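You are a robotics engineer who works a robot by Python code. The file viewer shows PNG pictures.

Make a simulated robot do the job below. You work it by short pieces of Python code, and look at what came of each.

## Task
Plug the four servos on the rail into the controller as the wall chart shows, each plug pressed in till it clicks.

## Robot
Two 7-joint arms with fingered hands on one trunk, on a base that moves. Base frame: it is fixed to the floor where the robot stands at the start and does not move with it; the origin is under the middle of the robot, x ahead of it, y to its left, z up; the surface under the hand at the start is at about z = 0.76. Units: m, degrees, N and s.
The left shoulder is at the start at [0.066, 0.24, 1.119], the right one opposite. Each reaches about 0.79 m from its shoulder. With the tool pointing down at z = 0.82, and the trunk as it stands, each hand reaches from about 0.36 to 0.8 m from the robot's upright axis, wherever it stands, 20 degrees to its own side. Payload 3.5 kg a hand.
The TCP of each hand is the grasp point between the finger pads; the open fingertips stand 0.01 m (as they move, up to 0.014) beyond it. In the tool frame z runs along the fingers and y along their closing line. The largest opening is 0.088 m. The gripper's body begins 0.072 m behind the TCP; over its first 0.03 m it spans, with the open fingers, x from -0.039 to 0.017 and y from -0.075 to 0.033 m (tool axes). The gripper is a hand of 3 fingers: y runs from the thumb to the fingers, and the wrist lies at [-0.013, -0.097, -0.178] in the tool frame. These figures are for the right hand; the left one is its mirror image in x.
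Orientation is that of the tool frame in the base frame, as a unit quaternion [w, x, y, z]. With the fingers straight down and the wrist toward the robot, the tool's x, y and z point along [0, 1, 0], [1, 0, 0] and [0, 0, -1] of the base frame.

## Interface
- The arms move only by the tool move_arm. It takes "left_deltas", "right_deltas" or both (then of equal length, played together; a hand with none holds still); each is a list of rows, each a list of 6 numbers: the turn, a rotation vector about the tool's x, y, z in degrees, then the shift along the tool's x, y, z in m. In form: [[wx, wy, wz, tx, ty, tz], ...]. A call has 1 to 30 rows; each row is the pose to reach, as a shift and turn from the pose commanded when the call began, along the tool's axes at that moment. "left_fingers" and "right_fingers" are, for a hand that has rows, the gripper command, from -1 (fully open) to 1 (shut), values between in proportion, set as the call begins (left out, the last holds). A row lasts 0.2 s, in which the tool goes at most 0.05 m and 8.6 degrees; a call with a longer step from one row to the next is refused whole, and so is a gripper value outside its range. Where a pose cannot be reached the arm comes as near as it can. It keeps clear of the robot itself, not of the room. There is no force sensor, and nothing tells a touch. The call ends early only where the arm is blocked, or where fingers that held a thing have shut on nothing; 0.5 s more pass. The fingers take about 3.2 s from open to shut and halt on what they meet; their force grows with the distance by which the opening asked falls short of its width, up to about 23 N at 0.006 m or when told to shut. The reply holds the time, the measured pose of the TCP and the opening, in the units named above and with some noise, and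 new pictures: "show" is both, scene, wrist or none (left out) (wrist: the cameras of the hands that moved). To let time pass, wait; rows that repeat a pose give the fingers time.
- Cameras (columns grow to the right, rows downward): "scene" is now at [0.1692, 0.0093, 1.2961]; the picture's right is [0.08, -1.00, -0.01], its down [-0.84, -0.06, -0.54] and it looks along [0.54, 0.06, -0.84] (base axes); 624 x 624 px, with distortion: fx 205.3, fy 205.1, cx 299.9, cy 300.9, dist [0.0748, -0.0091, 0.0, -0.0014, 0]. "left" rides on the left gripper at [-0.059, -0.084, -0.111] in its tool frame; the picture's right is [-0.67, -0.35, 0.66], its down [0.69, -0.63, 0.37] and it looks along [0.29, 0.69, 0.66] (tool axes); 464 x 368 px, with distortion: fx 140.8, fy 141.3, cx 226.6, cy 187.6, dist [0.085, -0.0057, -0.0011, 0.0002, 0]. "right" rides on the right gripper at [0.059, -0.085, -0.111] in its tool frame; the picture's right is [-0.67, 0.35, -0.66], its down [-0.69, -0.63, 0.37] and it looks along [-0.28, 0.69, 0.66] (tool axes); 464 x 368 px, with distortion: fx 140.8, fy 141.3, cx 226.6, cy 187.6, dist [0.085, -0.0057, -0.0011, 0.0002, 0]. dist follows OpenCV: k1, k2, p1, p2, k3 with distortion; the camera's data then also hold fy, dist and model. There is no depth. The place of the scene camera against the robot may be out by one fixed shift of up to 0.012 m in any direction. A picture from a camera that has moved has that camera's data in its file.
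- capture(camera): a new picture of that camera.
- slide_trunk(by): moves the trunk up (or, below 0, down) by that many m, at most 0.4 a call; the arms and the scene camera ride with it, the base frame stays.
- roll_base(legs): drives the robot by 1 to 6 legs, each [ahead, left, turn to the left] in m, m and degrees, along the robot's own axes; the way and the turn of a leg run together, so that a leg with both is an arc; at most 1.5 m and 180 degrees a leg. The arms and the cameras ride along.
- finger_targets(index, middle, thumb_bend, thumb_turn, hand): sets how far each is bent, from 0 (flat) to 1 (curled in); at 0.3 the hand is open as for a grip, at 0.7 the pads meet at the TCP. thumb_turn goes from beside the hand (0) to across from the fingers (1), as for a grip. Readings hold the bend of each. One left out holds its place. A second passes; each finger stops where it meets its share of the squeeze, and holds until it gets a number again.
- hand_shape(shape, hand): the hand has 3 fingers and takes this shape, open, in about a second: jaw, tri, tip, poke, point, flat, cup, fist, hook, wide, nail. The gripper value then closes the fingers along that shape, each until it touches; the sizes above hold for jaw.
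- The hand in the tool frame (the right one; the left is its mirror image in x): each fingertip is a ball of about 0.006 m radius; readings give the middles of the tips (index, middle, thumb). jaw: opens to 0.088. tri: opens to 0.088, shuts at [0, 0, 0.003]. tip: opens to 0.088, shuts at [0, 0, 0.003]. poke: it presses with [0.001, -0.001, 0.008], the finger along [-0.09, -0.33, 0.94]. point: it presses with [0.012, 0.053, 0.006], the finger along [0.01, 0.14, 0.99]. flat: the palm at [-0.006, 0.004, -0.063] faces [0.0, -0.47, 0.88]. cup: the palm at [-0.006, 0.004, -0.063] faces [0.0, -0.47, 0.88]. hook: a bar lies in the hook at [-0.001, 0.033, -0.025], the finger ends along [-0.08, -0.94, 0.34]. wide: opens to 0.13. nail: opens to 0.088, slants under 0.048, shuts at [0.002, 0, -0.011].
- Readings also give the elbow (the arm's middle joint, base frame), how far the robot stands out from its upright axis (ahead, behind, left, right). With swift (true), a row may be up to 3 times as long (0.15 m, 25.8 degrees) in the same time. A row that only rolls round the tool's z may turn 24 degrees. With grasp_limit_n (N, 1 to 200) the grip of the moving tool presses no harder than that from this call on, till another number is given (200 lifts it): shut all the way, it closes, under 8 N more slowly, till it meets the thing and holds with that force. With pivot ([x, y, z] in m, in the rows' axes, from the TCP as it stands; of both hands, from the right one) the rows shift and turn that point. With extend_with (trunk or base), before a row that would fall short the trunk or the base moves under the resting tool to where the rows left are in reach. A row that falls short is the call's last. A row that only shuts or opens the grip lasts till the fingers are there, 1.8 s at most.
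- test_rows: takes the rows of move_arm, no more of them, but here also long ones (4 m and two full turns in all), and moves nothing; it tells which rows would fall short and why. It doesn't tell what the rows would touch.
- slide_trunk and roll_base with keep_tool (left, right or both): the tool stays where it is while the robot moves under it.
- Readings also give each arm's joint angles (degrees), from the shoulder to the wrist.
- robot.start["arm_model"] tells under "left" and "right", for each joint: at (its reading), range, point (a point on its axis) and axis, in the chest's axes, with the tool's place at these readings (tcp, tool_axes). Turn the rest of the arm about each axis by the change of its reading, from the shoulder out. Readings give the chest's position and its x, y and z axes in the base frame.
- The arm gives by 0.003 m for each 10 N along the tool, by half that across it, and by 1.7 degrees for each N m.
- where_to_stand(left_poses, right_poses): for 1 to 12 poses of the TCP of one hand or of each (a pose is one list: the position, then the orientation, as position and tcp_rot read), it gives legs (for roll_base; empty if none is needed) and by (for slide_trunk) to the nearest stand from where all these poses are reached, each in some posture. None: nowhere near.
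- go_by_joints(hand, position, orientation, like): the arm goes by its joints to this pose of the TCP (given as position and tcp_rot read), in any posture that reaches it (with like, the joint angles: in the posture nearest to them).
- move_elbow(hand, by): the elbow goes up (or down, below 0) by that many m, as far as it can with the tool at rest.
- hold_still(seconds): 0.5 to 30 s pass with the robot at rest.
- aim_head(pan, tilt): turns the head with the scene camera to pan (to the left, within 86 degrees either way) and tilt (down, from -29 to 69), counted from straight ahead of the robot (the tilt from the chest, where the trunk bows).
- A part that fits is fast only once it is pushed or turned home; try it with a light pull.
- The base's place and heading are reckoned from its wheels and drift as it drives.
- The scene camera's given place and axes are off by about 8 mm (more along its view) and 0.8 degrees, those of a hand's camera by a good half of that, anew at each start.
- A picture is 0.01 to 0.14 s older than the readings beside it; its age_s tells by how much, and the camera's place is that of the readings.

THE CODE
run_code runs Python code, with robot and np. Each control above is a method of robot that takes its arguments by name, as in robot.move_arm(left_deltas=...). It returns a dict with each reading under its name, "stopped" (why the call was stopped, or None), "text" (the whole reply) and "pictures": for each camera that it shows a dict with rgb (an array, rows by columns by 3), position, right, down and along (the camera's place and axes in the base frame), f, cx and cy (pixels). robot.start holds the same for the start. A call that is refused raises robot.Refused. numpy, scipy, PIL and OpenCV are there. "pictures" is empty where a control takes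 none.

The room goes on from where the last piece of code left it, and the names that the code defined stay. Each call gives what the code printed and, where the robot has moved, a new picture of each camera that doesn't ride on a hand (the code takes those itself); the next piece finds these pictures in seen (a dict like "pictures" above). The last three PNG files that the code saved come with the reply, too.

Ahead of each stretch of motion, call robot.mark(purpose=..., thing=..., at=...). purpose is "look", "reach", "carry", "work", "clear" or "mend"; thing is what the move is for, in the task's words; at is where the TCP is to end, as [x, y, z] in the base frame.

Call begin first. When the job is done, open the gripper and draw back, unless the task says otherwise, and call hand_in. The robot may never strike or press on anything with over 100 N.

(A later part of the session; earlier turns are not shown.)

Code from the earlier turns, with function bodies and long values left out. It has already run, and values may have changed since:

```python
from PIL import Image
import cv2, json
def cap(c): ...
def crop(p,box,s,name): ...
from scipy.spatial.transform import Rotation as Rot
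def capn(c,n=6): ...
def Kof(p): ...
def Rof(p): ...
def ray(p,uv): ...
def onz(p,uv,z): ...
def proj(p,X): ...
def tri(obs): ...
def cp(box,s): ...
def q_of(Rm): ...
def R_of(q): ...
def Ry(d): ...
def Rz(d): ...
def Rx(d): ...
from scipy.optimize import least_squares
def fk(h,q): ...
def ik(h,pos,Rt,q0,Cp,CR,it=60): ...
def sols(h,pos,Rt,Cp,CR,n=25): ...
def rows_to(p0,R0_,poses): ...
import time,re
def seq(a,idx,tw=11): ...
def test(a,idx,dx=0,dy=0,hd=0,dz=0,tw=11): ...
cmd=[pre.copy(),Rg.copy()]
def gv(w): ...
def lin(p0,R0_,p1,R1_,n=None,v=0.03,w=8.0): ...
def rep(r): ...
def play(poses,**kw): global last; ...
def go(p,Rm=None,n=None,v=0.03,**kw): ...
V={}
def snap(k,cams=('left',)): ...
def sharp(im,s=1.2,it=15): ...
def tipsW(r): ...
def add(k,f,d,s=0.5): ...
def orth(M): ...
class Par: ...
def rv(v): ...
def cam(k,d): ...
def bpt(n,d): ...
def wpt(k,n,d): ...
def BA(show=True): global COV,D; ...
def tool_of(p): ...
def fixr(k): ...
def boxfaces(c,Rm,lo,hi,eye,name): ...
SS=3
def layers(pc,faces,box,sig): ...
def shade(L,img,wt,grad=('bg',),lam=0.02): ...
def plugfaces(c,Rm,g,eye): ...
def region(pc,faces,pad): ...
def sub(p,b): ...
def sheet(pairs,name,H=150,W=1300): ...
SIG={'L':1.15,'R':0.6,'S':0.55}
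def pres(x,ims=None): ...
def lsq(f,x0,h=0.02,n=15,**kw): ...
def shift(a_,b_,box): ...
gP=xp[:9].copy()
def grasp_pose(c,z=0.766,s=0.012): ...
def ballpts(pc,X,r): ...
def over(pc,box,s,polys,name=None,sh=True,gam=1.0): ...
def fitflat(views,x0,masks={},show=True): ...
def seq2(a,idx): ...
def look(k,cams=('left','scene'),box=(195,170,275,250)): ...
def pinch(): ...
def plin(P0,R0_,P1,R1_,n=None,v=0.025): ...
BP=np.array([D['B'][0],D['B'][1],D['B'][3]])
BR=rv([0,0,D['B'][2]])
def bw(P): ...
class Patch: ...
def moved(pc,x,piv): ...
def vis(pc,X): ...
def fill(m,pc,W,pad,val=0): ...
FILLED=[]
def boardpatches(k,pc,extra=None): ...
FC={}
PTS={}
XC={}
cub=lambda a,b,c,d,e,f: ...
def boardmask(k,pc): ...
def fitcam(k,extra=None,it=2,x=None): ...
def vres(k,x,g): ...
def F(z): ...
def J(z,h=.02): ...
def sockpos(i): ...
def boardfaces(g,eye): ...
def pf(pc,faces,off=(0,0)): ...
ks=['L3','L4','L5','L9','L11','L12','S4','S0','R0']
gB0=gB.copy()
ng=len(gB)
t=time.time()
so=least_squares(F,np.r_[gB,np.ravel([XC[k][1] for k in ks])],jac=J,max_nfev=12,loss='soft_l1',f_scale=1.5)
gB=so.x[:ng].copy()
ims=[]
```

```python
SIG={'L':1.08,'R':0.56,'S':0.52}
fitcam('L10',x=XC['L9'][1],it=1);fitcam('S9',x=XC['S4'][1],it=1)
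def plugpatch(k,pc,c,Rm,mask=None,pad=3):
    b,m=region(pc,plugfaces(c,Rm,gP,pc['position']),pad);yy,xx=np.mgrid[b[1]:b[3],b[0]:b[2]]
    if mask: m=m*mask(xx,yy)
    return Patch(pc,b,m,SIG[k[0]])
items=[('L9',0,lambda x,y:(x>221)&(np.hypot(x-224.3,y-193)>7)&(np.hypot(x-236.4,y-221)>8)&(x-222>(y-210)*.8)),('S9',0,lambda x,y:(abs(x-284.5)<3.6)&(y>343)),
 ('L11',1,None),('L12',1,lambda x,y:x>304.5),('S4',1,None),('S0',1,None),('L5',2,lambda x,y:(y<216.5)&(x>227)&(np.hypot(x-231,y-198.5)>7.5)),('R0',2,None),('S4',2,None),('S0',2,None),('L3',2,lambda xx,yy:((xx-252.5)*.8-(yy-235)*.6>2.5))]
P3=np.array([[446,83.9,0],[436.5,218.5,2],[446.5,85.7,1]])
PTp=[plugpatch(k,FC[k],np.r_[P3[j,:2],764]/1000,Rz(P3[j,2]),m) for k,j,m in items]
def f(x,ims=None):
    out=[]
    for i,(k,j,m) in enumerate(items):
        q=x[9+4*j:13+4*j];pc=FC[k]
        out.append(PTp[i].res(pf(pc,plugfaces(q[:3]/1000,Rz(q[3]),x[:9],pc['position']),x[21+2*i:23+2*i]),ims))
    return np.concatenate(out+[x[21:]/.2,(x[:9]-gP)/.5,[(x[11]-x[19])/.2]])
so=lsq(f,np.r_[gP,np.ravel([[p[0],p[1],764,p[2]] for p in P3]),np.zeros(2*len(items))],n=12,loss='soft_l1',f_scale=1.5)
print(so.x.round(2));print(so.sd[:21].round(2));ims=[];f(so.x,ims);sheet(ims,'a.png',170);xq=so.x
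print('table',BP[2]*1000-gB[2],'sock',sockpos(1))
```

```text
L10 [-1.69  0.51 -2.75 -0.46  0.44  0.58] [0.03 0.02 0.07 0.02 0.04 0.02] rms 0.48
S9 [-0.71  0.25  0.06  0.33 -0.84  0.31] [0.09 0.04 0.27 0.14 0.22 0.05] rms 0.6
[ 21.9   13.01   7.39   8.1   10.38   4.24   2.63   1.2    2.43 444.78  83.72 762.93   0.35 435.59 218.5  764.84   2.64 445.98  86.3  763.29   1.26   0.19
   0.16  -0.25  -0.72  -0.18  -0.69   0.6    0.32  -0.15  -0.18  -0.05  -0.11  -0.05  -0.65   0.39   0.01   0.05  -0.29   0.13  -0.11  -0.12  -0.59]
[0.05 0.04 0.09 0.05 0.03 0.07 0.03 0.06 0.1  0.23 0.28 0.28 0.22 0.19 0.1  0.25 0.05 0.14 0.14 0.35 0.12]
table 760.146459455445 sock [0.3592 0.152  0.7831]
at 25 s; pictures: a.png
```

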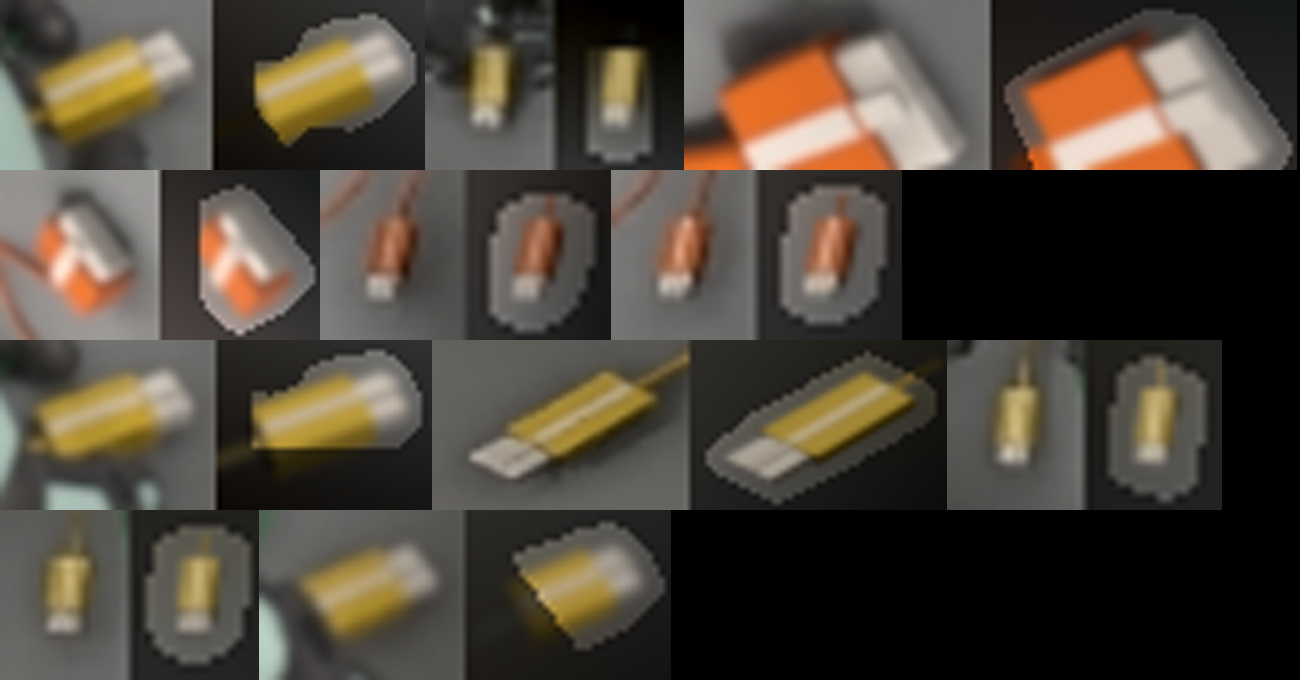

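```python
gP=np.array([22,13,8,8.1,10.3,4.8,2.5,1.0,2.0])
def plugfaces(c,Rm,g,eye):
    Lb,W,T,Ln,Wn,Tn,Wr,Hr,Hk=np.array(g)/1000
    body=[boxfaces(c,Rm,[0,-W/2,-T/2],[Lb,W/2,T/2],eye,'b'),boxfaces(c,Rm,[0.0005,-Wr/2,T/2],[Lb-.0005,Wr/2,T/2+Hr],eye,'r')]
    nose=[boxfaces(c,Rm,[-Ln,-Wn/2,-Tn/2],[0,Wn/2,Tn/2],eye,'n'),boxfaces(c,Rm,[-Ln*.55,-Wr/2,Tn/2],[0,Wr/2,Tn/2+Hk],eye,'k')]
    lead=[[('lead',f[1]) for f in boxfaces(c,Rm,[Lb,-.001,-.001],[Lb+.008,.001,.001],eye,'l')]]
    return nose+body+lead if (eye-c)@Rm[:,0]>Lb else lead+nose+body if (eye-c)@Rm[:,0]>0 else lead+body+nose
def virt(pc,X,up,size=0.05,n=600,sh=True,polys=(),gam=1.0):
    z=X-pc['position'];d=np.linalg.norm(z);z=z/d;x=np.cross(z,up);x/=np.linalg.norm(x);y=np.cross(z,x)
    g=(np.arange(n)+.5)/n-.5;U,W=np.meshgrid(g*size,g*size)
    uv=proj(pc,(X+U[...,None]*x+W[...,None]*y).reshape(-1,3)).reshape(n,n,2).astype(np.float32)
    im=cv2.remap(sharp(pc['rgb'],1.08,20) if sh else pc['rgb'],uv[...,0],uv[...,1],cv2.INTER_LANCZOS4)
    im=((im/255.)**gam*255).astype(np.uint8)
    for P in polys:
        c=(P-pc['position'])@np.c_[x,y,z];q=(c[:,:2]/c[:,2:]*d/size+.5)*n-.5
        cv2.polylines(im,[np.round(q*16).astype(np.int32)],True,(255,0,0),1,cv2.LINE_AA,4)
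    return im
Z=np.array([0,0,1.])
def held_mask(x,y): return (x>223.5)&(np.hypot(x-234.2,y-214.5)>7.8)&(np.hypot(x-227,y-196.5)>7.5)&(y<214)&~((x<234)&(y>209))
def fitplug(ks,c0,R0_,sig,masks,board=False,so2=.2):
    PT=[plugpatch(k,FC[k],c0,R0_,masks.get(k)) for k in ks]
    def pose(x): return c0+R0_@x[:3]/1000,R0_@rv(np.radians(x[3:6]))
    def f(x,ims=None):
        c,Rm=pose(x);out=[]
        for i,k in enumerate(ks):
            pc=FC[k];fc=(boardfaces(gB,pc['position']) if board else [])+plugfaces(c,Rm,gP,pc['position'])
            out.append(PT[i].res(pf(pc,fc,x[6+2*i:8+2*i]),ims))
        return np.concatenate(out+[x[:6]/sig*2,x[6:]/so2*2])
    so=lsq(f,np.zeros(6+2*len(ks)),n=15);ims=[];f(so.x,ims);print(ks,so.x.round(2),so.sd[:6].round(2));return pose(so.x)+(ims,)
c9,R9,i9=fitplug(['L9'],np.array([445,84.2,764.0])/1000,Rz(.3),np.array([3,3,.05,.1,.1,3]),{'L9':items[0][2]},so2=.02)
c10,R10,i10=fitplug(['L10'],c9,R9,np.array([2,2,.2,3,1,3]),{'L10':held_mask},so2=.02)
def carry(c,Rm,k0,k1):
    Q=Rof(FC[k1])@Rof(FC[k0]).T;return FC[k1]['position']+Q@(c-FC[k0]['position']),Q@Rm
c11,R11,i11=fitplug(['L11'],*carry(c10,R10,'L10','L11'),np.array([.7,1,.4,3,2,2]),{'L11':held_mask},so2=.02)
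c12,R12,i12=fitplug(['L12'],*carry(c11,R11,'L11','L12'),np.array([.7,1,.4,3,2,2]),{'L12':held_mask},so2=.02)
Rs=BR@Ry(-90)
def rel(c,Rm,i):
    tip=c-Rm[:,0]*0.0081;e=BR.T@(tip-sockpos(i))*1000;w=np.degrees(Rot.from_matrix(Rm@Rs.T).as_rotvec())
    print('tip-socket mm',e.round(2),'top',(BR.T@(c+Rm[:,0]*.022-sockpos(i))*1000).round(2),'tilt',w.round(1));return e,w
rel(*carry(c10,R10,'L10','L12'),1);rel(*carry(c11,R11,'L11','L12'),1);rel(c12,R12,1)
sheet(i9+i10+i11+i12,'b.png',200)
fc=plugfaces(c12,R12,gP,FC['L12']['position']);pol=[W for g in fc for n,W in g if n[0] in 'bnr']+[W for g in boardfaces(gB,FC['L12']['position']) for n,W in g if n[:3] in('s1t','s1o')]
Image.fromarray(np.hstack([virt(FC['L11'],np.array([.435,.2185,.765]),Z,.03,430),virt(FC['L12'],sockpos(1)+[0,0,.012],Z,.06,430),virt(FC['L12'],sockpos(1)+[0,0,.012],Z,.06,430,polys=pol)])).save('a.png')
```

```text
['L9'] [-0.04  0.79 -0.02 -0.03  0.01 -0.01  0.    0.  ] [0.04 0.05 0.02 0.05 0.05 0.2 ]
['L10'] [-0.4   1.21 -0.07 -2.66  0.15 -0.43  0.    0.  ] [0.06 0.1  0.1  0.64 0.43 0.39]
['L11'] [ 0.16  0.21 -0.02  0.95  1.    0.12  0.   -0.  ] [0.08 0.14 0.18 0.93 0.74 0.57]
['L12'] [-0.26 -0.11 -0.07  7.33 -0.23  1.78  0.    0.  ] [0.1  0.15 0.19 1.04 0.72 0.59]
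tip-socket mm [-1.3   1.66  8.91] top [-1.02  1.14 39.  ] tilt [ 1.   0.5 -1.9]
tip-socket mm [-1.41  1.86  9.07] top [-0.61  1.38 39.16] tilt [ 0.9  1.5 -1. ]
tip-socket mm [-1.31  1.5   8.81] top [-0.67  1.95 38.9 ] tilt [-0.8  1.3  6.4]
at 25 s; pictures: b.png, a.png
```

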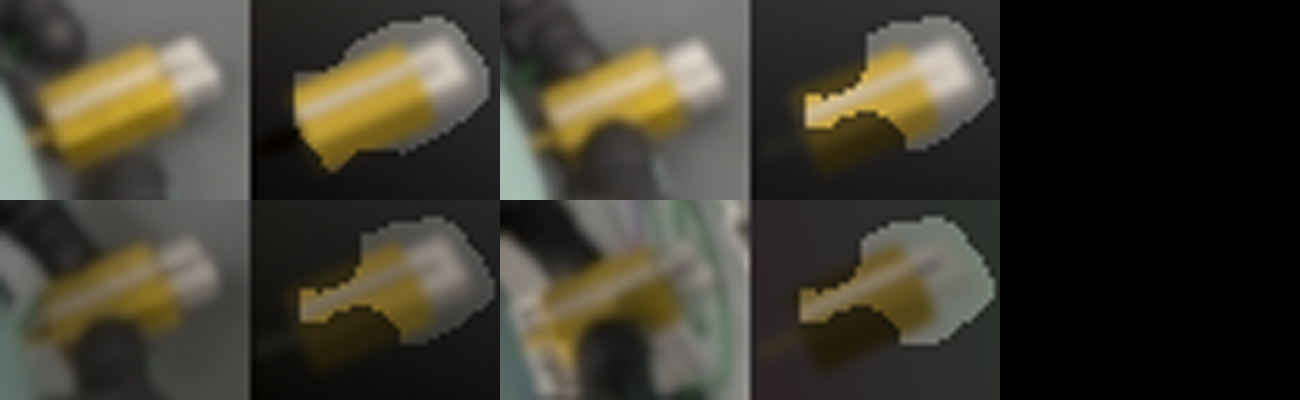

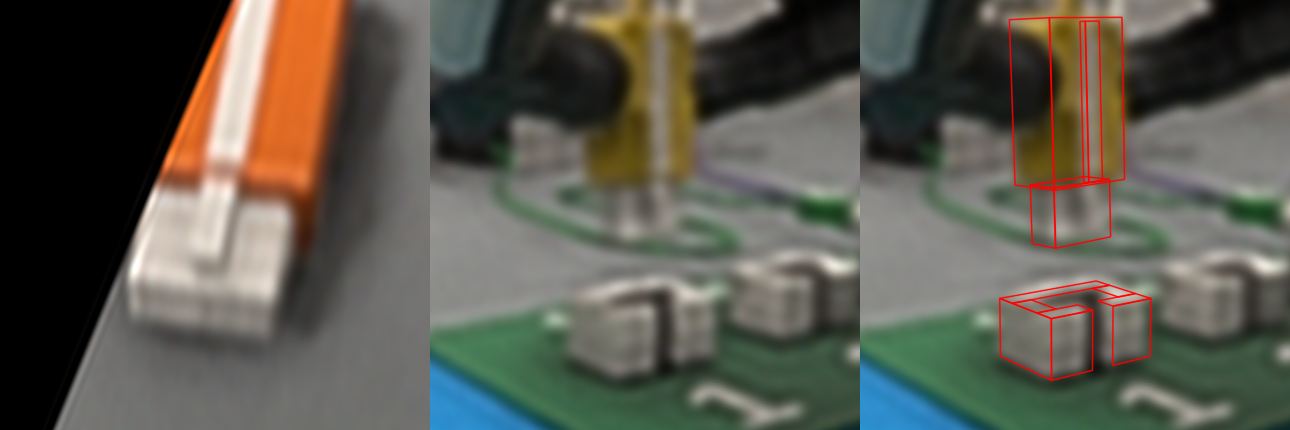

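```python
gP=np.array([22,13,8,8.1,10.2,4.9,2.3,1.0,1.8])
def handmaskS(k):
    def ex(M):
        pc=cam(k,D);r=V['L'+k[1:]]['r'];p=np.array(r['left_position']);Rm=R_of(r['left_tcp_rot'])
        for lo,hi in(([-.02,-.05,-.06],[.024,.05,0]),([-.075,-.11,-.14],[.04,.04,-.05])):
            fill(M,pc,p+np.array([[x,y,z] for x in(lo[0],hi[0]) for y in(lo[1],hi[1]) for z in(lo[2],hi[2])])@Rm.T,0)
    return ex
def scene_like(k,ref='S4',box=(296,364,330,402)):
    s=shift(ref,k,box);pc=cam(k,D);X=sockpos(6)
    q=dict(FC[ref]);q['rgb']=V[k]['rgb'];p0=cam(ref,D);q['position']=q['position']+pc['position']-p0['position']
    Rc=Rof(pc)@Rof(p0).T@Rof(FC[ref]);q.update(right=Rc[:,0],down=Rc[:,1],along=Rc[:,2])
    X=onz(FC[ref],((box[0]+box[2])/2,(box[1]+box[3])/2),0.77)
    e=s-(proj(q,X)-proj(FC[ref],X))[0];Rc=Rc@rv([e[1]/230,-e[0]/215,0]);q.update(right=Rc[:,0],down=Rc[:,1],along=Rc[:,2]);print(k,'shift',s,'unexplained',e,s-(proj(q,X)-proj(FC[ref],X))[0]);FC[k]=q
scene_like('S12')
c,Rm=carry(c11,R11,'L11','L12');pc=FC['S12'];top=c+Rm[:,0]*.022;print(proj(pc,top))
pol=[W for g in plugfaces(c,Rm,gP,pc['position']) for n,W in g if n[:2] in ('bx','le')]
Image.fromarray(np.hstack([over(pc,(243,364,265,386),26,pp,sh=False) for pp in([],pol)])).save('a.png')
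im=pc['rgb'].astype(float);ye=(im[...,0]+im[...,1])/2-im[...,2]-abs(im[...,0]-im[...,1]*1.15)
print(ye[368:380,248:260].round().astype(int))
```

```text
S12 shift [ 0.2927 -0.5266] unexplained [ 0.1433 -0.2301] [0.0101 0.011 ]
[[252.4739 371.0029]]
[[-157 -148 -109  -35   15   21  -15  -40  -49  -46  -44  -47]
 [-160 -143  -86  -10   37   43   16   -8  -28  -40  -40  -37]
 [-124  -94  -36   27   65   73   52   31   -2  -25  -33  -33]
 [ -58  -27   16   57   76   71   73   51   21   -4  -16  -16]
 [ -13    6   34   59   70   67   56   36   16    0   -5   -5]
 [  -2    9   26   39   35   29   22   15    5    0   -5   -7]
 [  -5    3   13   18   12   12    7    3   -1   -4   -5  -10]
 [  -9    0    3    2    1   -1   -3   -4   -4   -4   -6  -16]
 [ -22   -6   -3   -2   -6   -5   -6   -5   -3   -5   -8  -20]
 [ -40   -9   -3   -1   -7   -4   -4   -4   -2   -5   -8  -23]
 [ -33   -8   -3   -2   -7   -8  -10   -8   -6   -6   -9  -24]
 [ -20   -5   -4   -8  -16  -19  -19  -13   -9   -7   -9  -27]]
at 25 s; pictures: a.png
```

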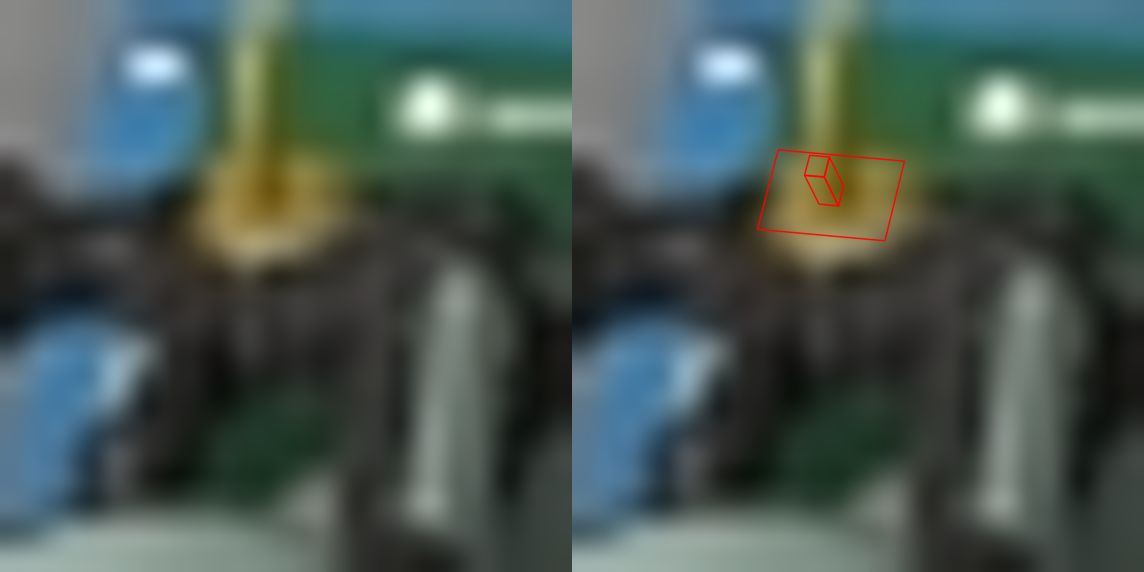

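```python
robot.mark(purpose="work",thing="SHOULDER plug into channel 1",at=[float(x) for x in cmd[0]+[0.0013,-0.0015,-0.017]])
go(cmd[0]+[0.0013,-0.0015,-0.0068],n=3)
def check(k,kprev,c,Rm,i,sig=(.5,.7,.3,1.,1.5,1.5)):
    snap(k,('left','scene'));K='L%s'%k;fixr(K);V[K]['filled']=list(FILLED);fitcam(K,x=XC[kprev][1],it=1)
    c0,R0_=carry(c,Rm,kprev,K);print('rigid',end=' ');rel(c0,R0_,i)
    c1,R1_,ims=fitplug([K],c0,R0_,np.array(sig),{K:held_mask},board=True,so2=.02);rel(c1,R1_,i)
    pc=FC[K];pol=[W for g in plugfaces(c0,R0_,gP,pc['position']) for n,W in g if n[0] in 'bnr']+[W for g in boardfaces(gB,pc['position']) for n,W in g if n[:3] in('s%dt'%i,'s%do'%i)]
    Image.fromarray(np.hstack([virt(pc,sockpos(i)+[0,0,.010],Z,.05,480,polys=pp,gam=.8) for pp in([],pol)])).save('a.png')
    return (c0,R0_),(c1,R1_)
cH,RH=carry(c11,R11,'L11','L12')
(c13,R13),_=check(13,'L12',cH,RH,1)
```

```text
t 25.5 stop None pos [0.3695 0.1482 0.8044] err mm [-0.2 -0.3  0.4] rot [-0.22  0.26  0.16] gap 0.0076
   tips [-0.0033, 0.0093, -0.0095] [-0.0016, -0.0131, -0.012] q [-17.0, 44.4, -35.5, 128.4, 9.8, -17.6, -50.3] elb [0.0158, 0.4356, 0.9685] chest [0.0618, 0.0014, 1.1867]
L13 [-2.28 -0.49 -1.37  0.38  0.66  0.02] [0.09 0.06 0.05 0.03 0.06 0.04] rms 0.65
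rigid tip-socket mm [-1.6   0.19  2.84] top [-0.72 -0.22 32.93] tilt [ 0.8  1.7 -0.9]
['L13'] [-0.7  -0.03 -0.    1.24  0.21 -0.09 -0.01  0.  ] [0.09 0.12 0.14 0.47 0.6  0.48]
tip-socket mm [-1.65  0.18  2.15] top [-0.66 -0.27 32.23] tilt [0.9 1.9 0.4]
at 26 s; pictures: scene, a.png
```

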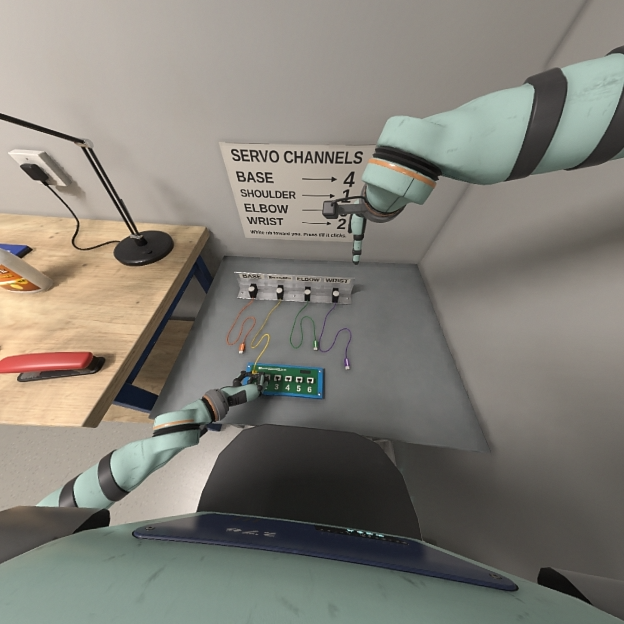

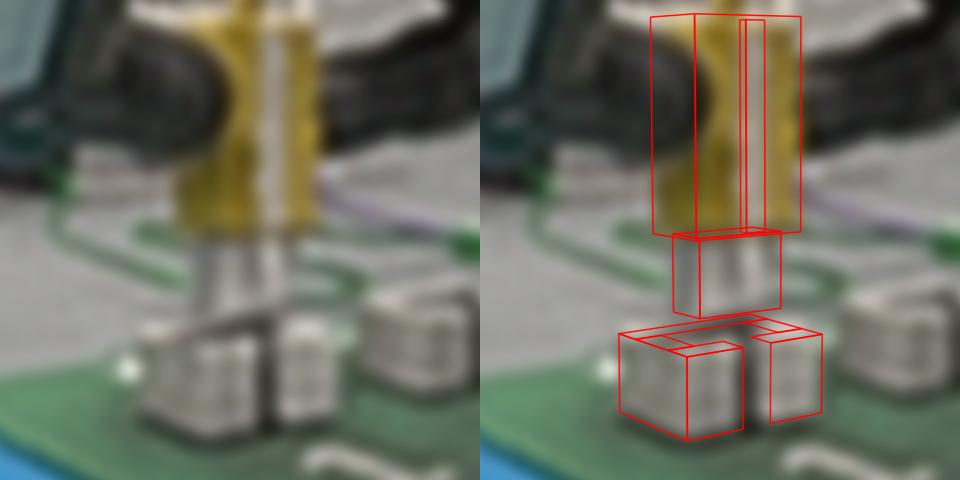

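```python
c13=c13+[0,0,-0.0005]
def nudge(d,w=(0,0,0),n=2,lever=0.021,**kw):
    piv=pinch()-[0,0,lever];Q=rv(np.radians(w))
    return go(piv+Q@(cmd[0]-piv)+np.array(d)/1000,Q@cmd[1],n=n,**kw)
nudge([1.6,-0.1,-1.2],w=(0,-1,0))
(c14,R14),_=check(14,'L13',c13,R13,1)
```

```text
t 26.3 stop None pos [0.3701 0.1477 0.8029] err mm [-0.9 -0.7 -0.1] rot [-0.06  0.08  0.13] gap 0.0077
   tips [-0.0033, 0.0093, -0.0095] [-0.0016, -0.0131, -0.012] q [-17.2, 43.7, -35.5, 127.6, 8.6, -16.1, -51.2] elb [0.0122, 0.4343, 0.9686] chest [0.0617, 0.0014, 1.1867]
L14 [-1.43  1.2  -1.61  0.24  0.64 -0.05] [0.09 0.06 0.05 0.03 0.06 0.04] rms 0.63
rigid tip-socket mm [ 0.39 -0.45  0.74] top [ 0.7  -0.87 30.83] tilt [ 0.8  0.6 -1. ]
['L14'] [-0.   -0.04 -0.    0.98  0.71 -0.19 -0.    0.01] [0.08 0.12 0.14 0.48 0.59 0.47]
tip-socket mm [ 0.29 -0.47  0.74] top [ 0.98 -0.99 30.83] tilt [1.  1.3 0. ]
at 26 s; pictures: scene, a.png
```

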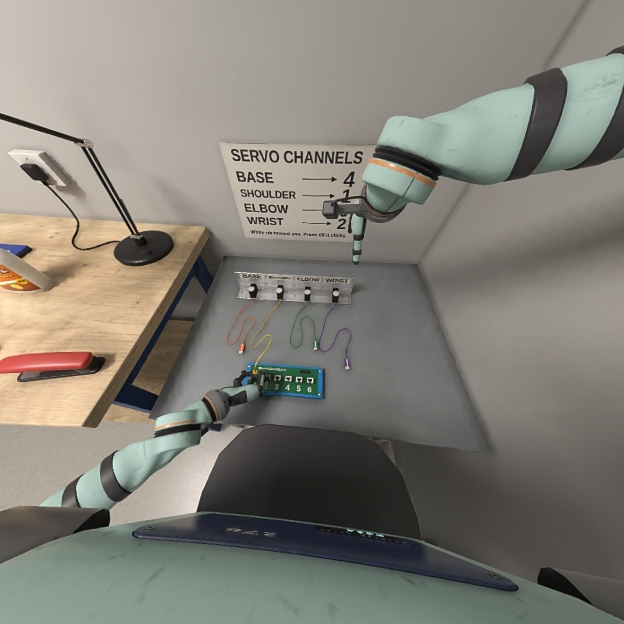

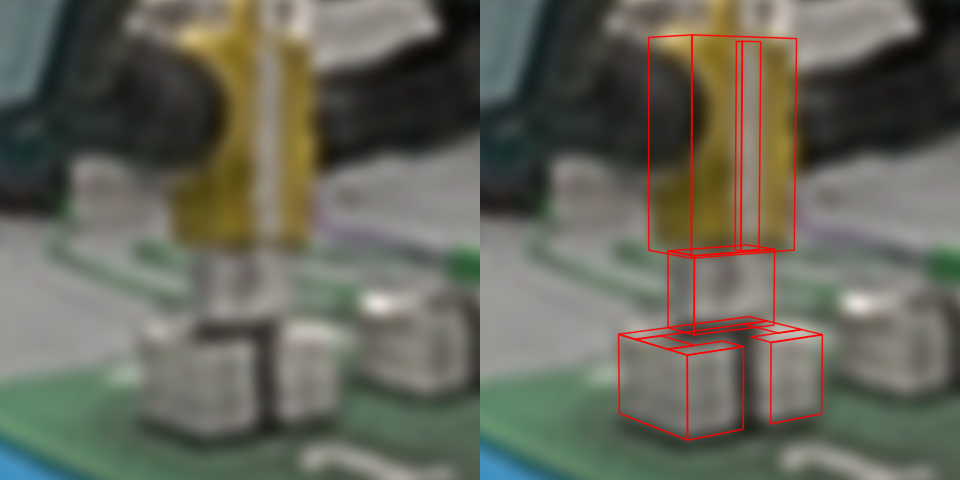

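```python
nudge([0,0.3,-5],n=3)
(c15,R15),_=check(15,'L14',c14,R14,1)
```

```text
t 27.3 stop None pos [0.3711 0.1491 0.7988] err mm [0.1 0.4 0.8] rot [-0.18  0.08  0.33] gap 0.0083
   tips [-0.0033, 0.0093, -0.0095] [-0.0012, -0.0132, -0.012] q [-17.1, 43.6, -35.6, 126.6, 8.3, -15.2, -51.4] elb [0.0148, 0.4337, 0.9675] chest [0.0614, 0.0013, 1.1867]
L15 [-2.71  0.59 -1.82  0.34  0.49 -0.02] [0.1  0.08 0.05 0.03 0.06 0.04] rms 0.63
rigid tip-socket mm [-0.16  0.7  -2.97] top [ 0.02  0.28 27.12] tilt [ 0.8  0.4 -0.9]
['L15'] [ 1.29  0.09 -0.13  0.77  0.16 -1.08 -0.    0.  ] [0.09 0.12 0.14 0.48 0.61 0.47]
tip-socket mm [-0.05  0.93 -1.68] top [ 0.21 -0.07 28.4 ] tilt [ 1.9  0.5 -0.1]
at 27 s; pictures: scene, a.png
```

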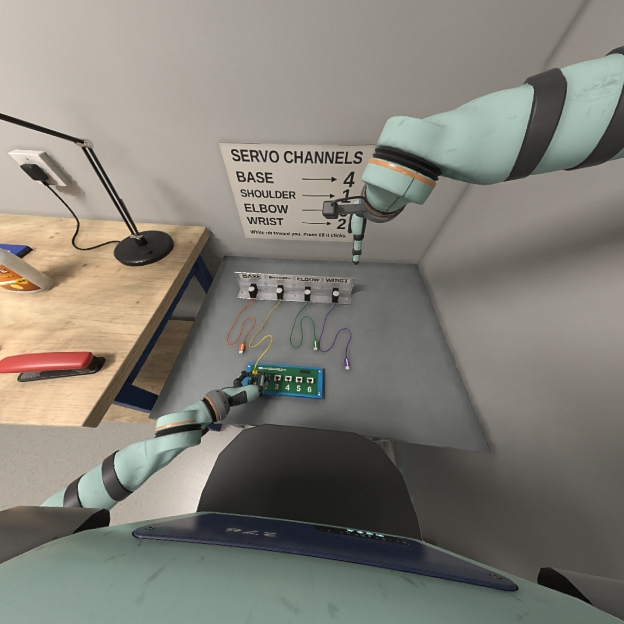

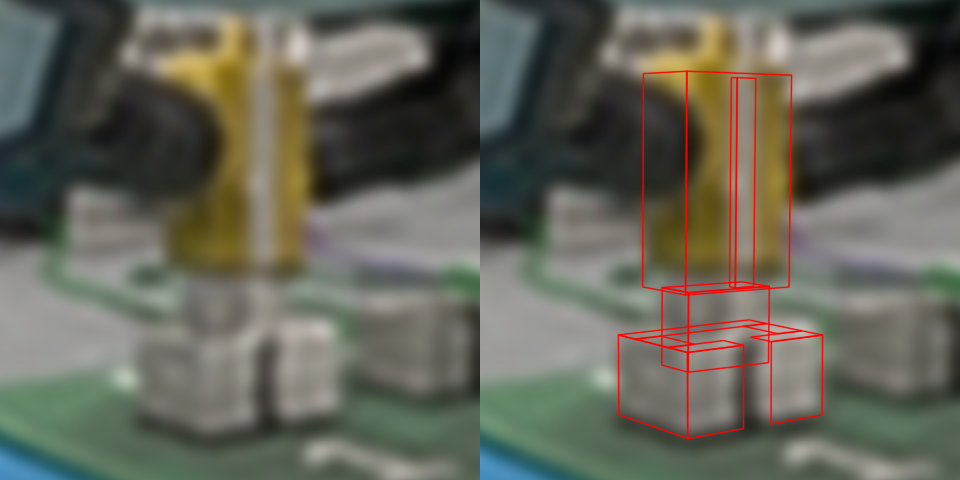

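```python
V['L15']['rgb']=capn('left',24)['rgb'];FC['L15']['rgb']=V['L15']['rgb']
def con(im,lo=50,hi=190): return np.clip((im.astype(float)-lo)/(hi-lo)*255,0,255).astype(np.uint8)
Image.fromarray(np.hstack([con(virt(FC[k],sockpos(1)+[0,0,.002],Z,.028,430)) for k in('L13','L14','L15')])).save('a.png')
def topview(k,i,z):
    scene_like(k);pc=FC[k];c=sockpos(i)+[0,0,z-.022];u,v=proj(pc,c+[0,0,.022])[0].astype(int)
    return over(pc,(u-7,v-7,u+8,v+8),28,[W for g in plugfaces(c,Rs,gP,pc['position']) for n,W in g if n[:2]=='bx'],sh=False)
Image.fromarray(np.hstack([topview('S13',1,.0322),topview('S14',1,.0308),topview('S15',1,.0284)])).save('b.png')
```

```text
S13 shift [ 0.2798 -0.6126] unexplained [ 0.1544 -0.1985] [0.0097 0.0086]
S14 shift [ 0.2873 -0.603 ] unexplained [ 0.1626 -0.1987] [0.0099 0.0084]
S15 shift [ 0.2533 -0.6725] unexplained [ 0.1703 -0.1998] [0.0102 0.0082]
at 27 s; pictures: a.png, b.png
```

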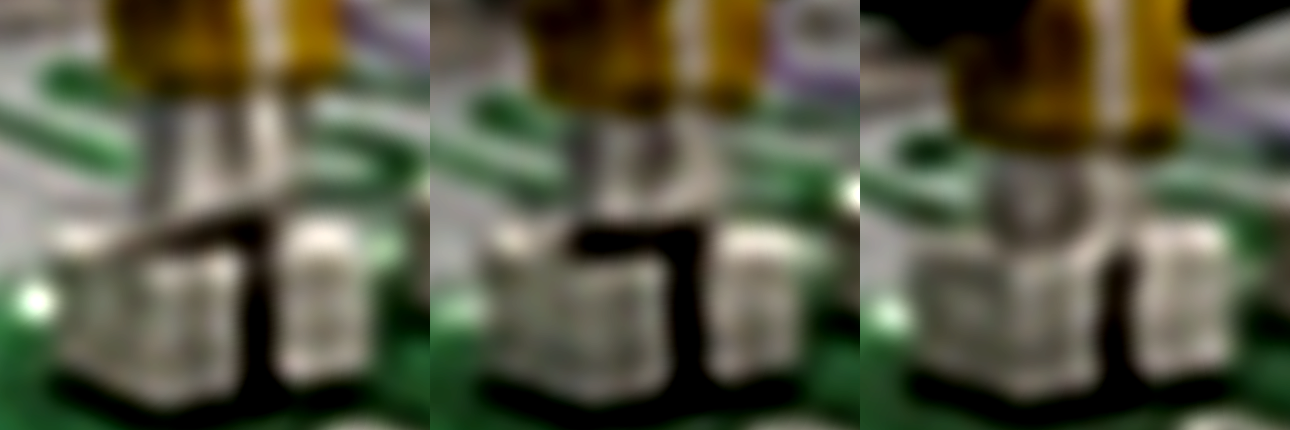

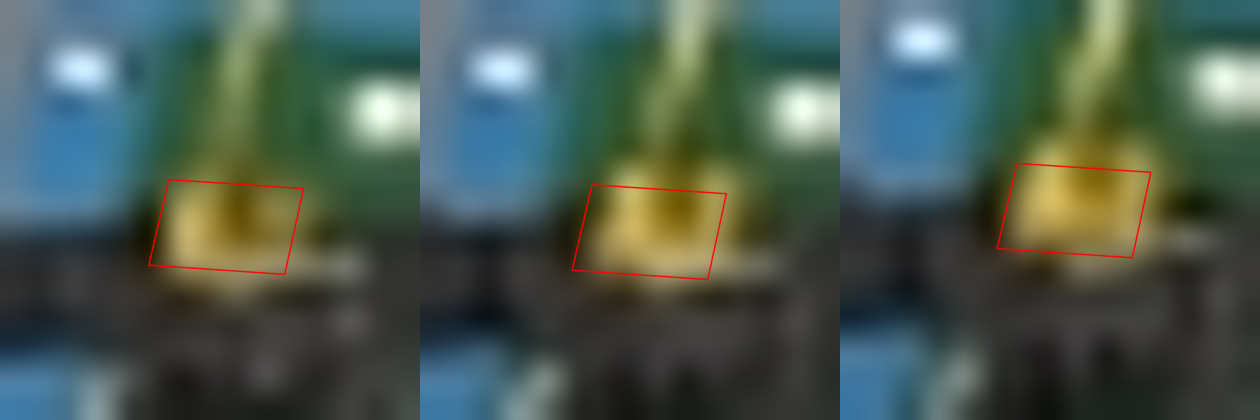

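```python
nudge([0,-0.7,-3.5],n=3)
(c16,R16),_=check(16,'L15',c15,R15,1)
```

```text
t 28.1 stop None pos [0.3712 0.1475 0.7967] err mm [ 0.2 -0.5  2.2] rot [-0.06  0.08  0.13] gap 0.0086
   tips [-0.0033, 0.0093, -0.0095] [-0.0012, -0.0132, -0.012] q [-16.9, 43.3, -35.8, 126.1, 8.1, -14.9, -51.5] elb [0.0155, 0.434, 0.9673] chest [0.0622, 0.0006, 1.1862]
L16 [-2.87  0.52 -2.3   0.37  0.48 -0.08] [0.1  0.07 0.05 0.03 0.06 0.04] rms 0.61
rigid tip-socket mm [ 0.08  0.03 -5.49] top [ 0.26 -0.38 24.61] tilt [ 0.8  0.4 -1. ]
['L16'] [ 2.06  0.06 -0.14  0.42  1.01 -1.33 -0.01  0.  ] [0.11 0.13 0.14 0.49 0.63 0.51]
tip-socket mm [ 0.09  0.25 -3.42] top [ 0.79 -0.86 26.65] tilt [ 2.1  1.4 -0.6]
at 28 s; pictures: scene, a.png
```

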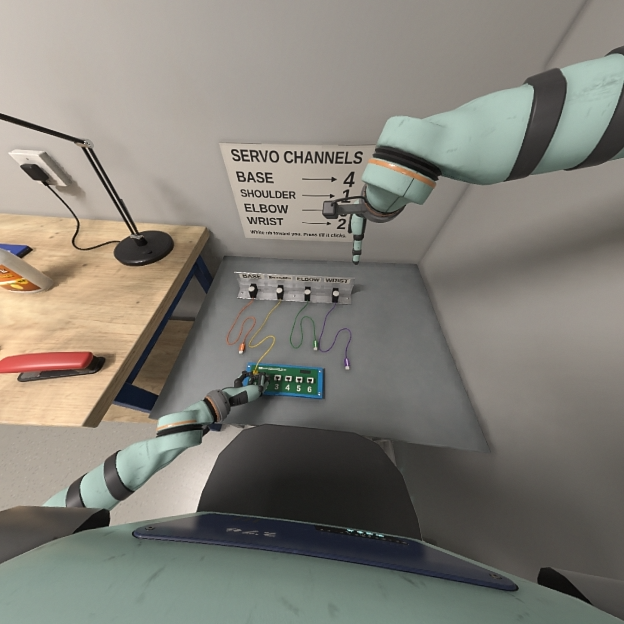

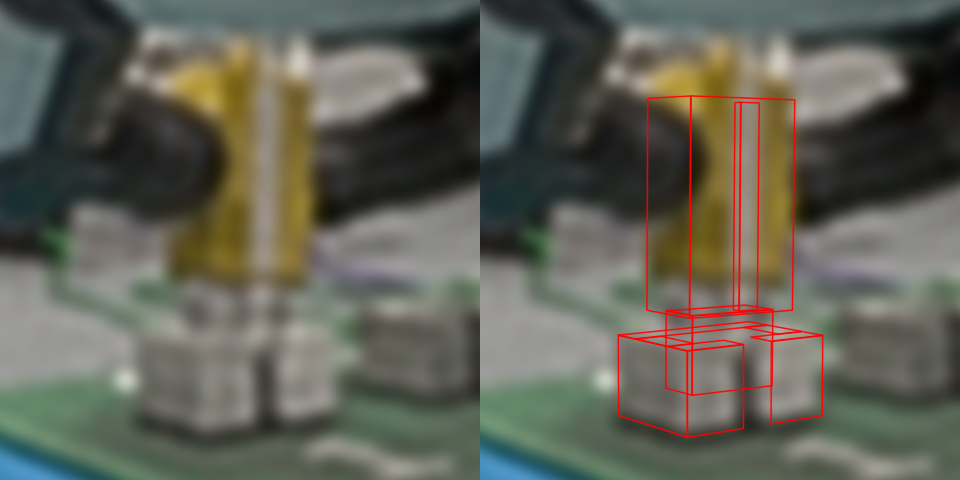

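```python
nudge([0,0.1,-4],n=4,grasp_limit_n=16,left_fingers=1.0)
(c17,R17),_=check(17,'L16',c16+[0,0,.003],R16,1,sig=(3,.7,.3,1.,1.5,1.5))
```

```text
t 29.2 stop None pos [0.3708 0.1474 0.7948] err mm [-0.2 -0.7  4.3] rot [-0.12 -0.08  0.23] gap 0.0081
   tips [-0.0033, 0.0093, -0.0095] [-0.0012, -0.0132, -0.012] q [-16.9, 43.3, -35.9, 125.6, 7.8, -14.3, -51.7] elb [0.0155, 0.434, 0.9673] chest [0.0621, 0.0006, 1.1863]
L17 [-3.06  1.54 -1.35  0.3   0.59 -0.05] [0.11 0.08 0.05 0.03 0.06 0.04] rms 0.6
rigid tip-socket mm [-0.43  0.45 -4.51] top [-0.27  0.05 25.58] tilt [ 0.8  0.3 -1. ]
['L17'] [ 0.01  0.48 -0.13  0.71 -1.08 -0.73 -0.01  0.  ] [0.12 0.13 0.14 0.48 0.62 0.5 ]
tip-socket mm [-0.14  1.03 -4.49] top [-0.54  0.25 25.59] tilt [ 1.5 -0.8 -0.3]
at 29 s; pictures: scene, a.png
```

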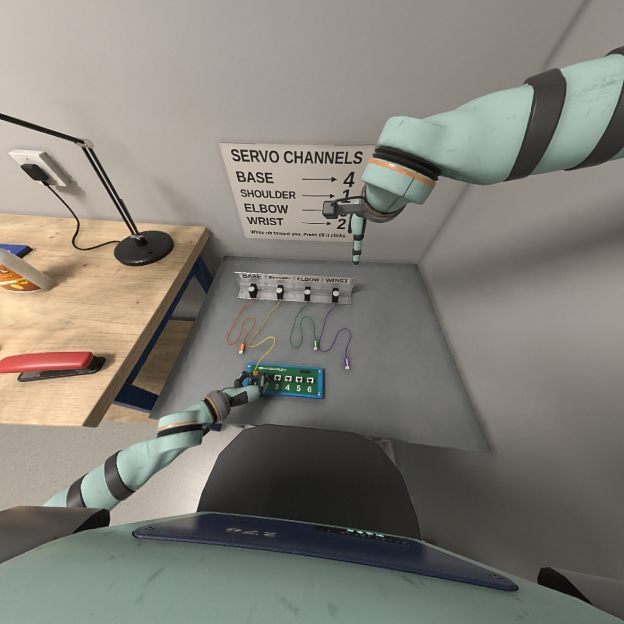

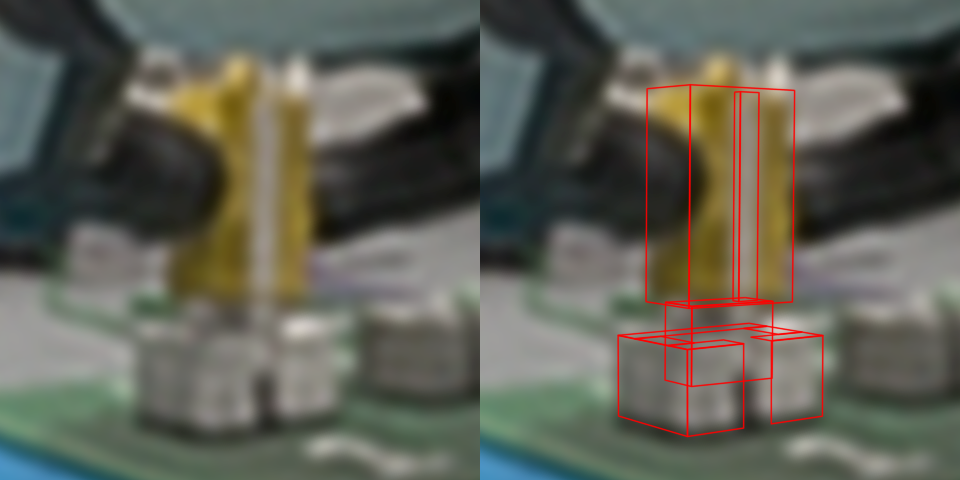

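```python
nudge([0,0,-4.5],n=4)
(c18,R18),_=check(18,'L17',c17,R17,1,sig=(3,.7,.3,1.,1.5,1.5))
```

```text
t 30.4 stop None pos [0.3703 0.149  0.7902] err mm [-0.7  0.9  4.2] rot [-0.12 -0.08  0.23] gap 0.0082
   tips [-0.0033, 0.0093, -0.0095] [-0.0006, -0.0137, -0.0123] q [-16.8, 42.9, -36.1, 124.6, 7.4, -13.4, -52.0] elb [0.0161, 0.4301, 0.9693] chest [0.0622, 0.0006, 1.1856]
L18 [-4.11  1.36  0.04  0.17  0.19 -0.25] [0.14 0.1  0.05 0.03 0.06 0.05] rms 0.6
rigid tip-socket mm [-0.8   1.23 -8.74] top [-0.77  0.95 21.36] tilt [ 0.5  0.1 -1.1]
['L18'] [ 2.93 -0.03 -0.03  0.29 -0.27  1.4  -0.01  0.  ] [0.11 0.15 0.14 0.49 0.65 0.55]
tip-socket mm [-0.73  0.97 -5.8 ] top [-0.83  1.43 24.29] tilt [-0.9 -0.2 -0.8]
at 30 s; pictures: scene, a.png
```

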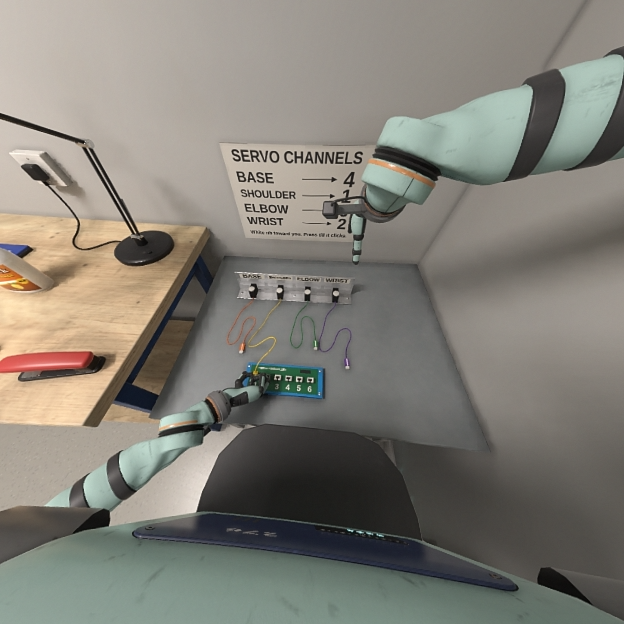

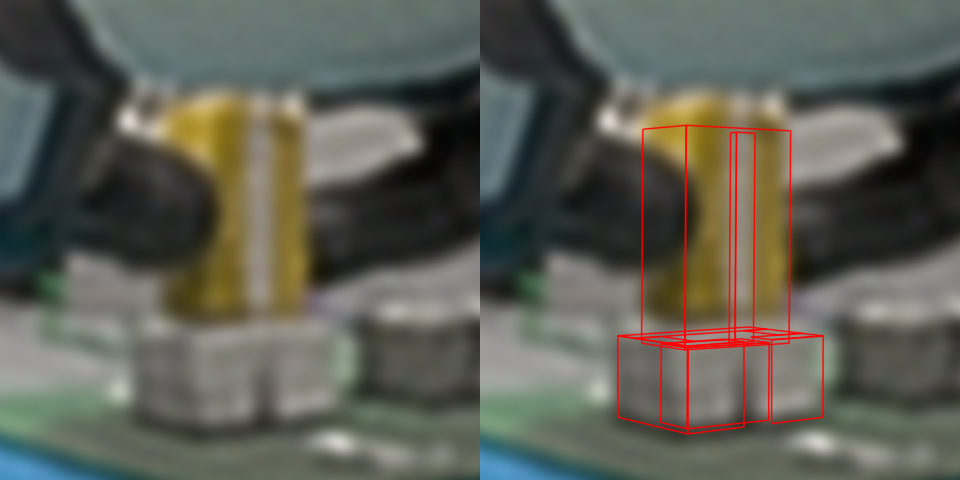

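```python
nudge([0.5,-0.6,-4.5],n=4,grasp_limit_n=200,left_fingers=1.0)
print(last['left_bend'])
(c19,R19),_=check(19,'L18',c18+[0,0,.0029],R18,1,sig=(3,.7,.3,1.,1.5,1.5))
```

```text
t 31.5 stop None pos [0.3706 0.1497 0.7883] err mm [-0.9  2.2  6.8] rot [-0.32 -0.08  0.12] gap 0.008
   tips [-0.0026, 0.0078, -0.0094] [0.0017, -0.0129, -0.0122] q [-16.8, 42.8, -36.2, 124.0, 7.1, -12.7, -52.2] elb [0.0156, 0.4296, 0.9612] chest [0.0608, 0.0009, 1.1874]
[0.74, 1.0, 0.5, 1.0]
L19 [-3.5   1.3  -0.39  0.11  0.07 -0.12] [0.13 0.1  0.05 0.03 0.06 0.05] rms 0.6
rigid tip-socket mm [-1.14  1.03 -7.96] top [-1.24  0.81 22.14] tilt [ 0.4 -0.2 -1. ]
['L19'] [ 1.91  0.39 -0.07  0.41 -0.05  0.68 -0.01  0.  ] [0.14 0.16 0.14 0.49 0.67 0.59]
tip-socket mm [-1.06  1.31 -6.04] top [-1.18  1.45 24.05] tilt [-0.3 -0.2 -0.6]
at 32 s; pictures: scene, a.png
```

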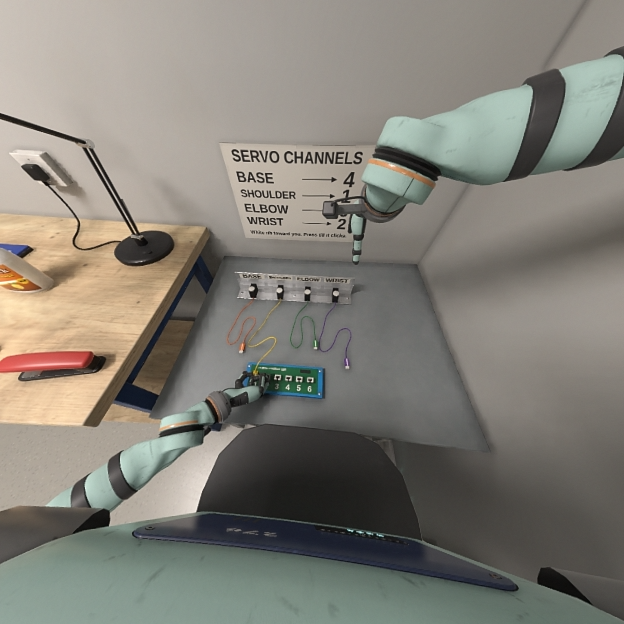

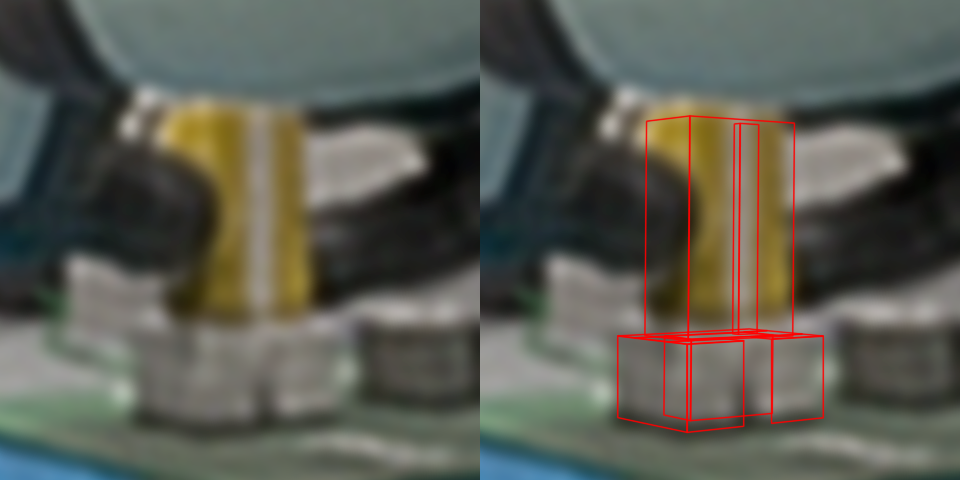

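```python
nudge([0,0.3,8.3],n=3)
(c20,R20),(c20f,_)=check(20,'L19',c19+[0,0,.0005],R19,1,sig=(3,.7,.3,1.,1.5,1.5))
Image.fromarray(np.hstack([con(virt(FC[k],sockpos(1)+[0,0,.002],Z,.028,430),30,170) for k in('L17','L19','L20')])).save('b.png')
```

```text
t 32.4 stop None pos [0.3707 0.1501 0.7893] err mm [-0.8  2.3 -0.5] rot [0.03 0.18 0.19] gap 0.0077
   tips [-0.0026, 0.0078, -0.0094] [0.0008, -0.0127, -0.0126] q [-16.8, 43.1, -36.1, 124.7, 7.4, -13.7, -51.7] elb [0.0139, 0.4335, 0.9649] chest [0.0619, 0.0018, 1.1858]
L20 [-3.85  0.77 -0.83  0.23  0.19 -0.06] [0.14 0.1  0.06 0.03 0.06 0.05] rms 0.65
rigid tip-socket mm [-1.03  1.99 -6.01] top [-0.91  1.57 24.09] tilt [ 0.8  0.2 -0.9]
['L20'] [ 0.1  -0.04 -0.02  0.18  0.54  2.13 -0.    0.  ] [0.13 0.17 0.14 0.49 0.67 0.58]
tip-socket mm [-1.09  1.64 -5.9 ] top [-0.68  2.34 24.19] tilt [-1.3  0.8 -0.8]
at 33 s; pictures: scene, a.png, b.png
```

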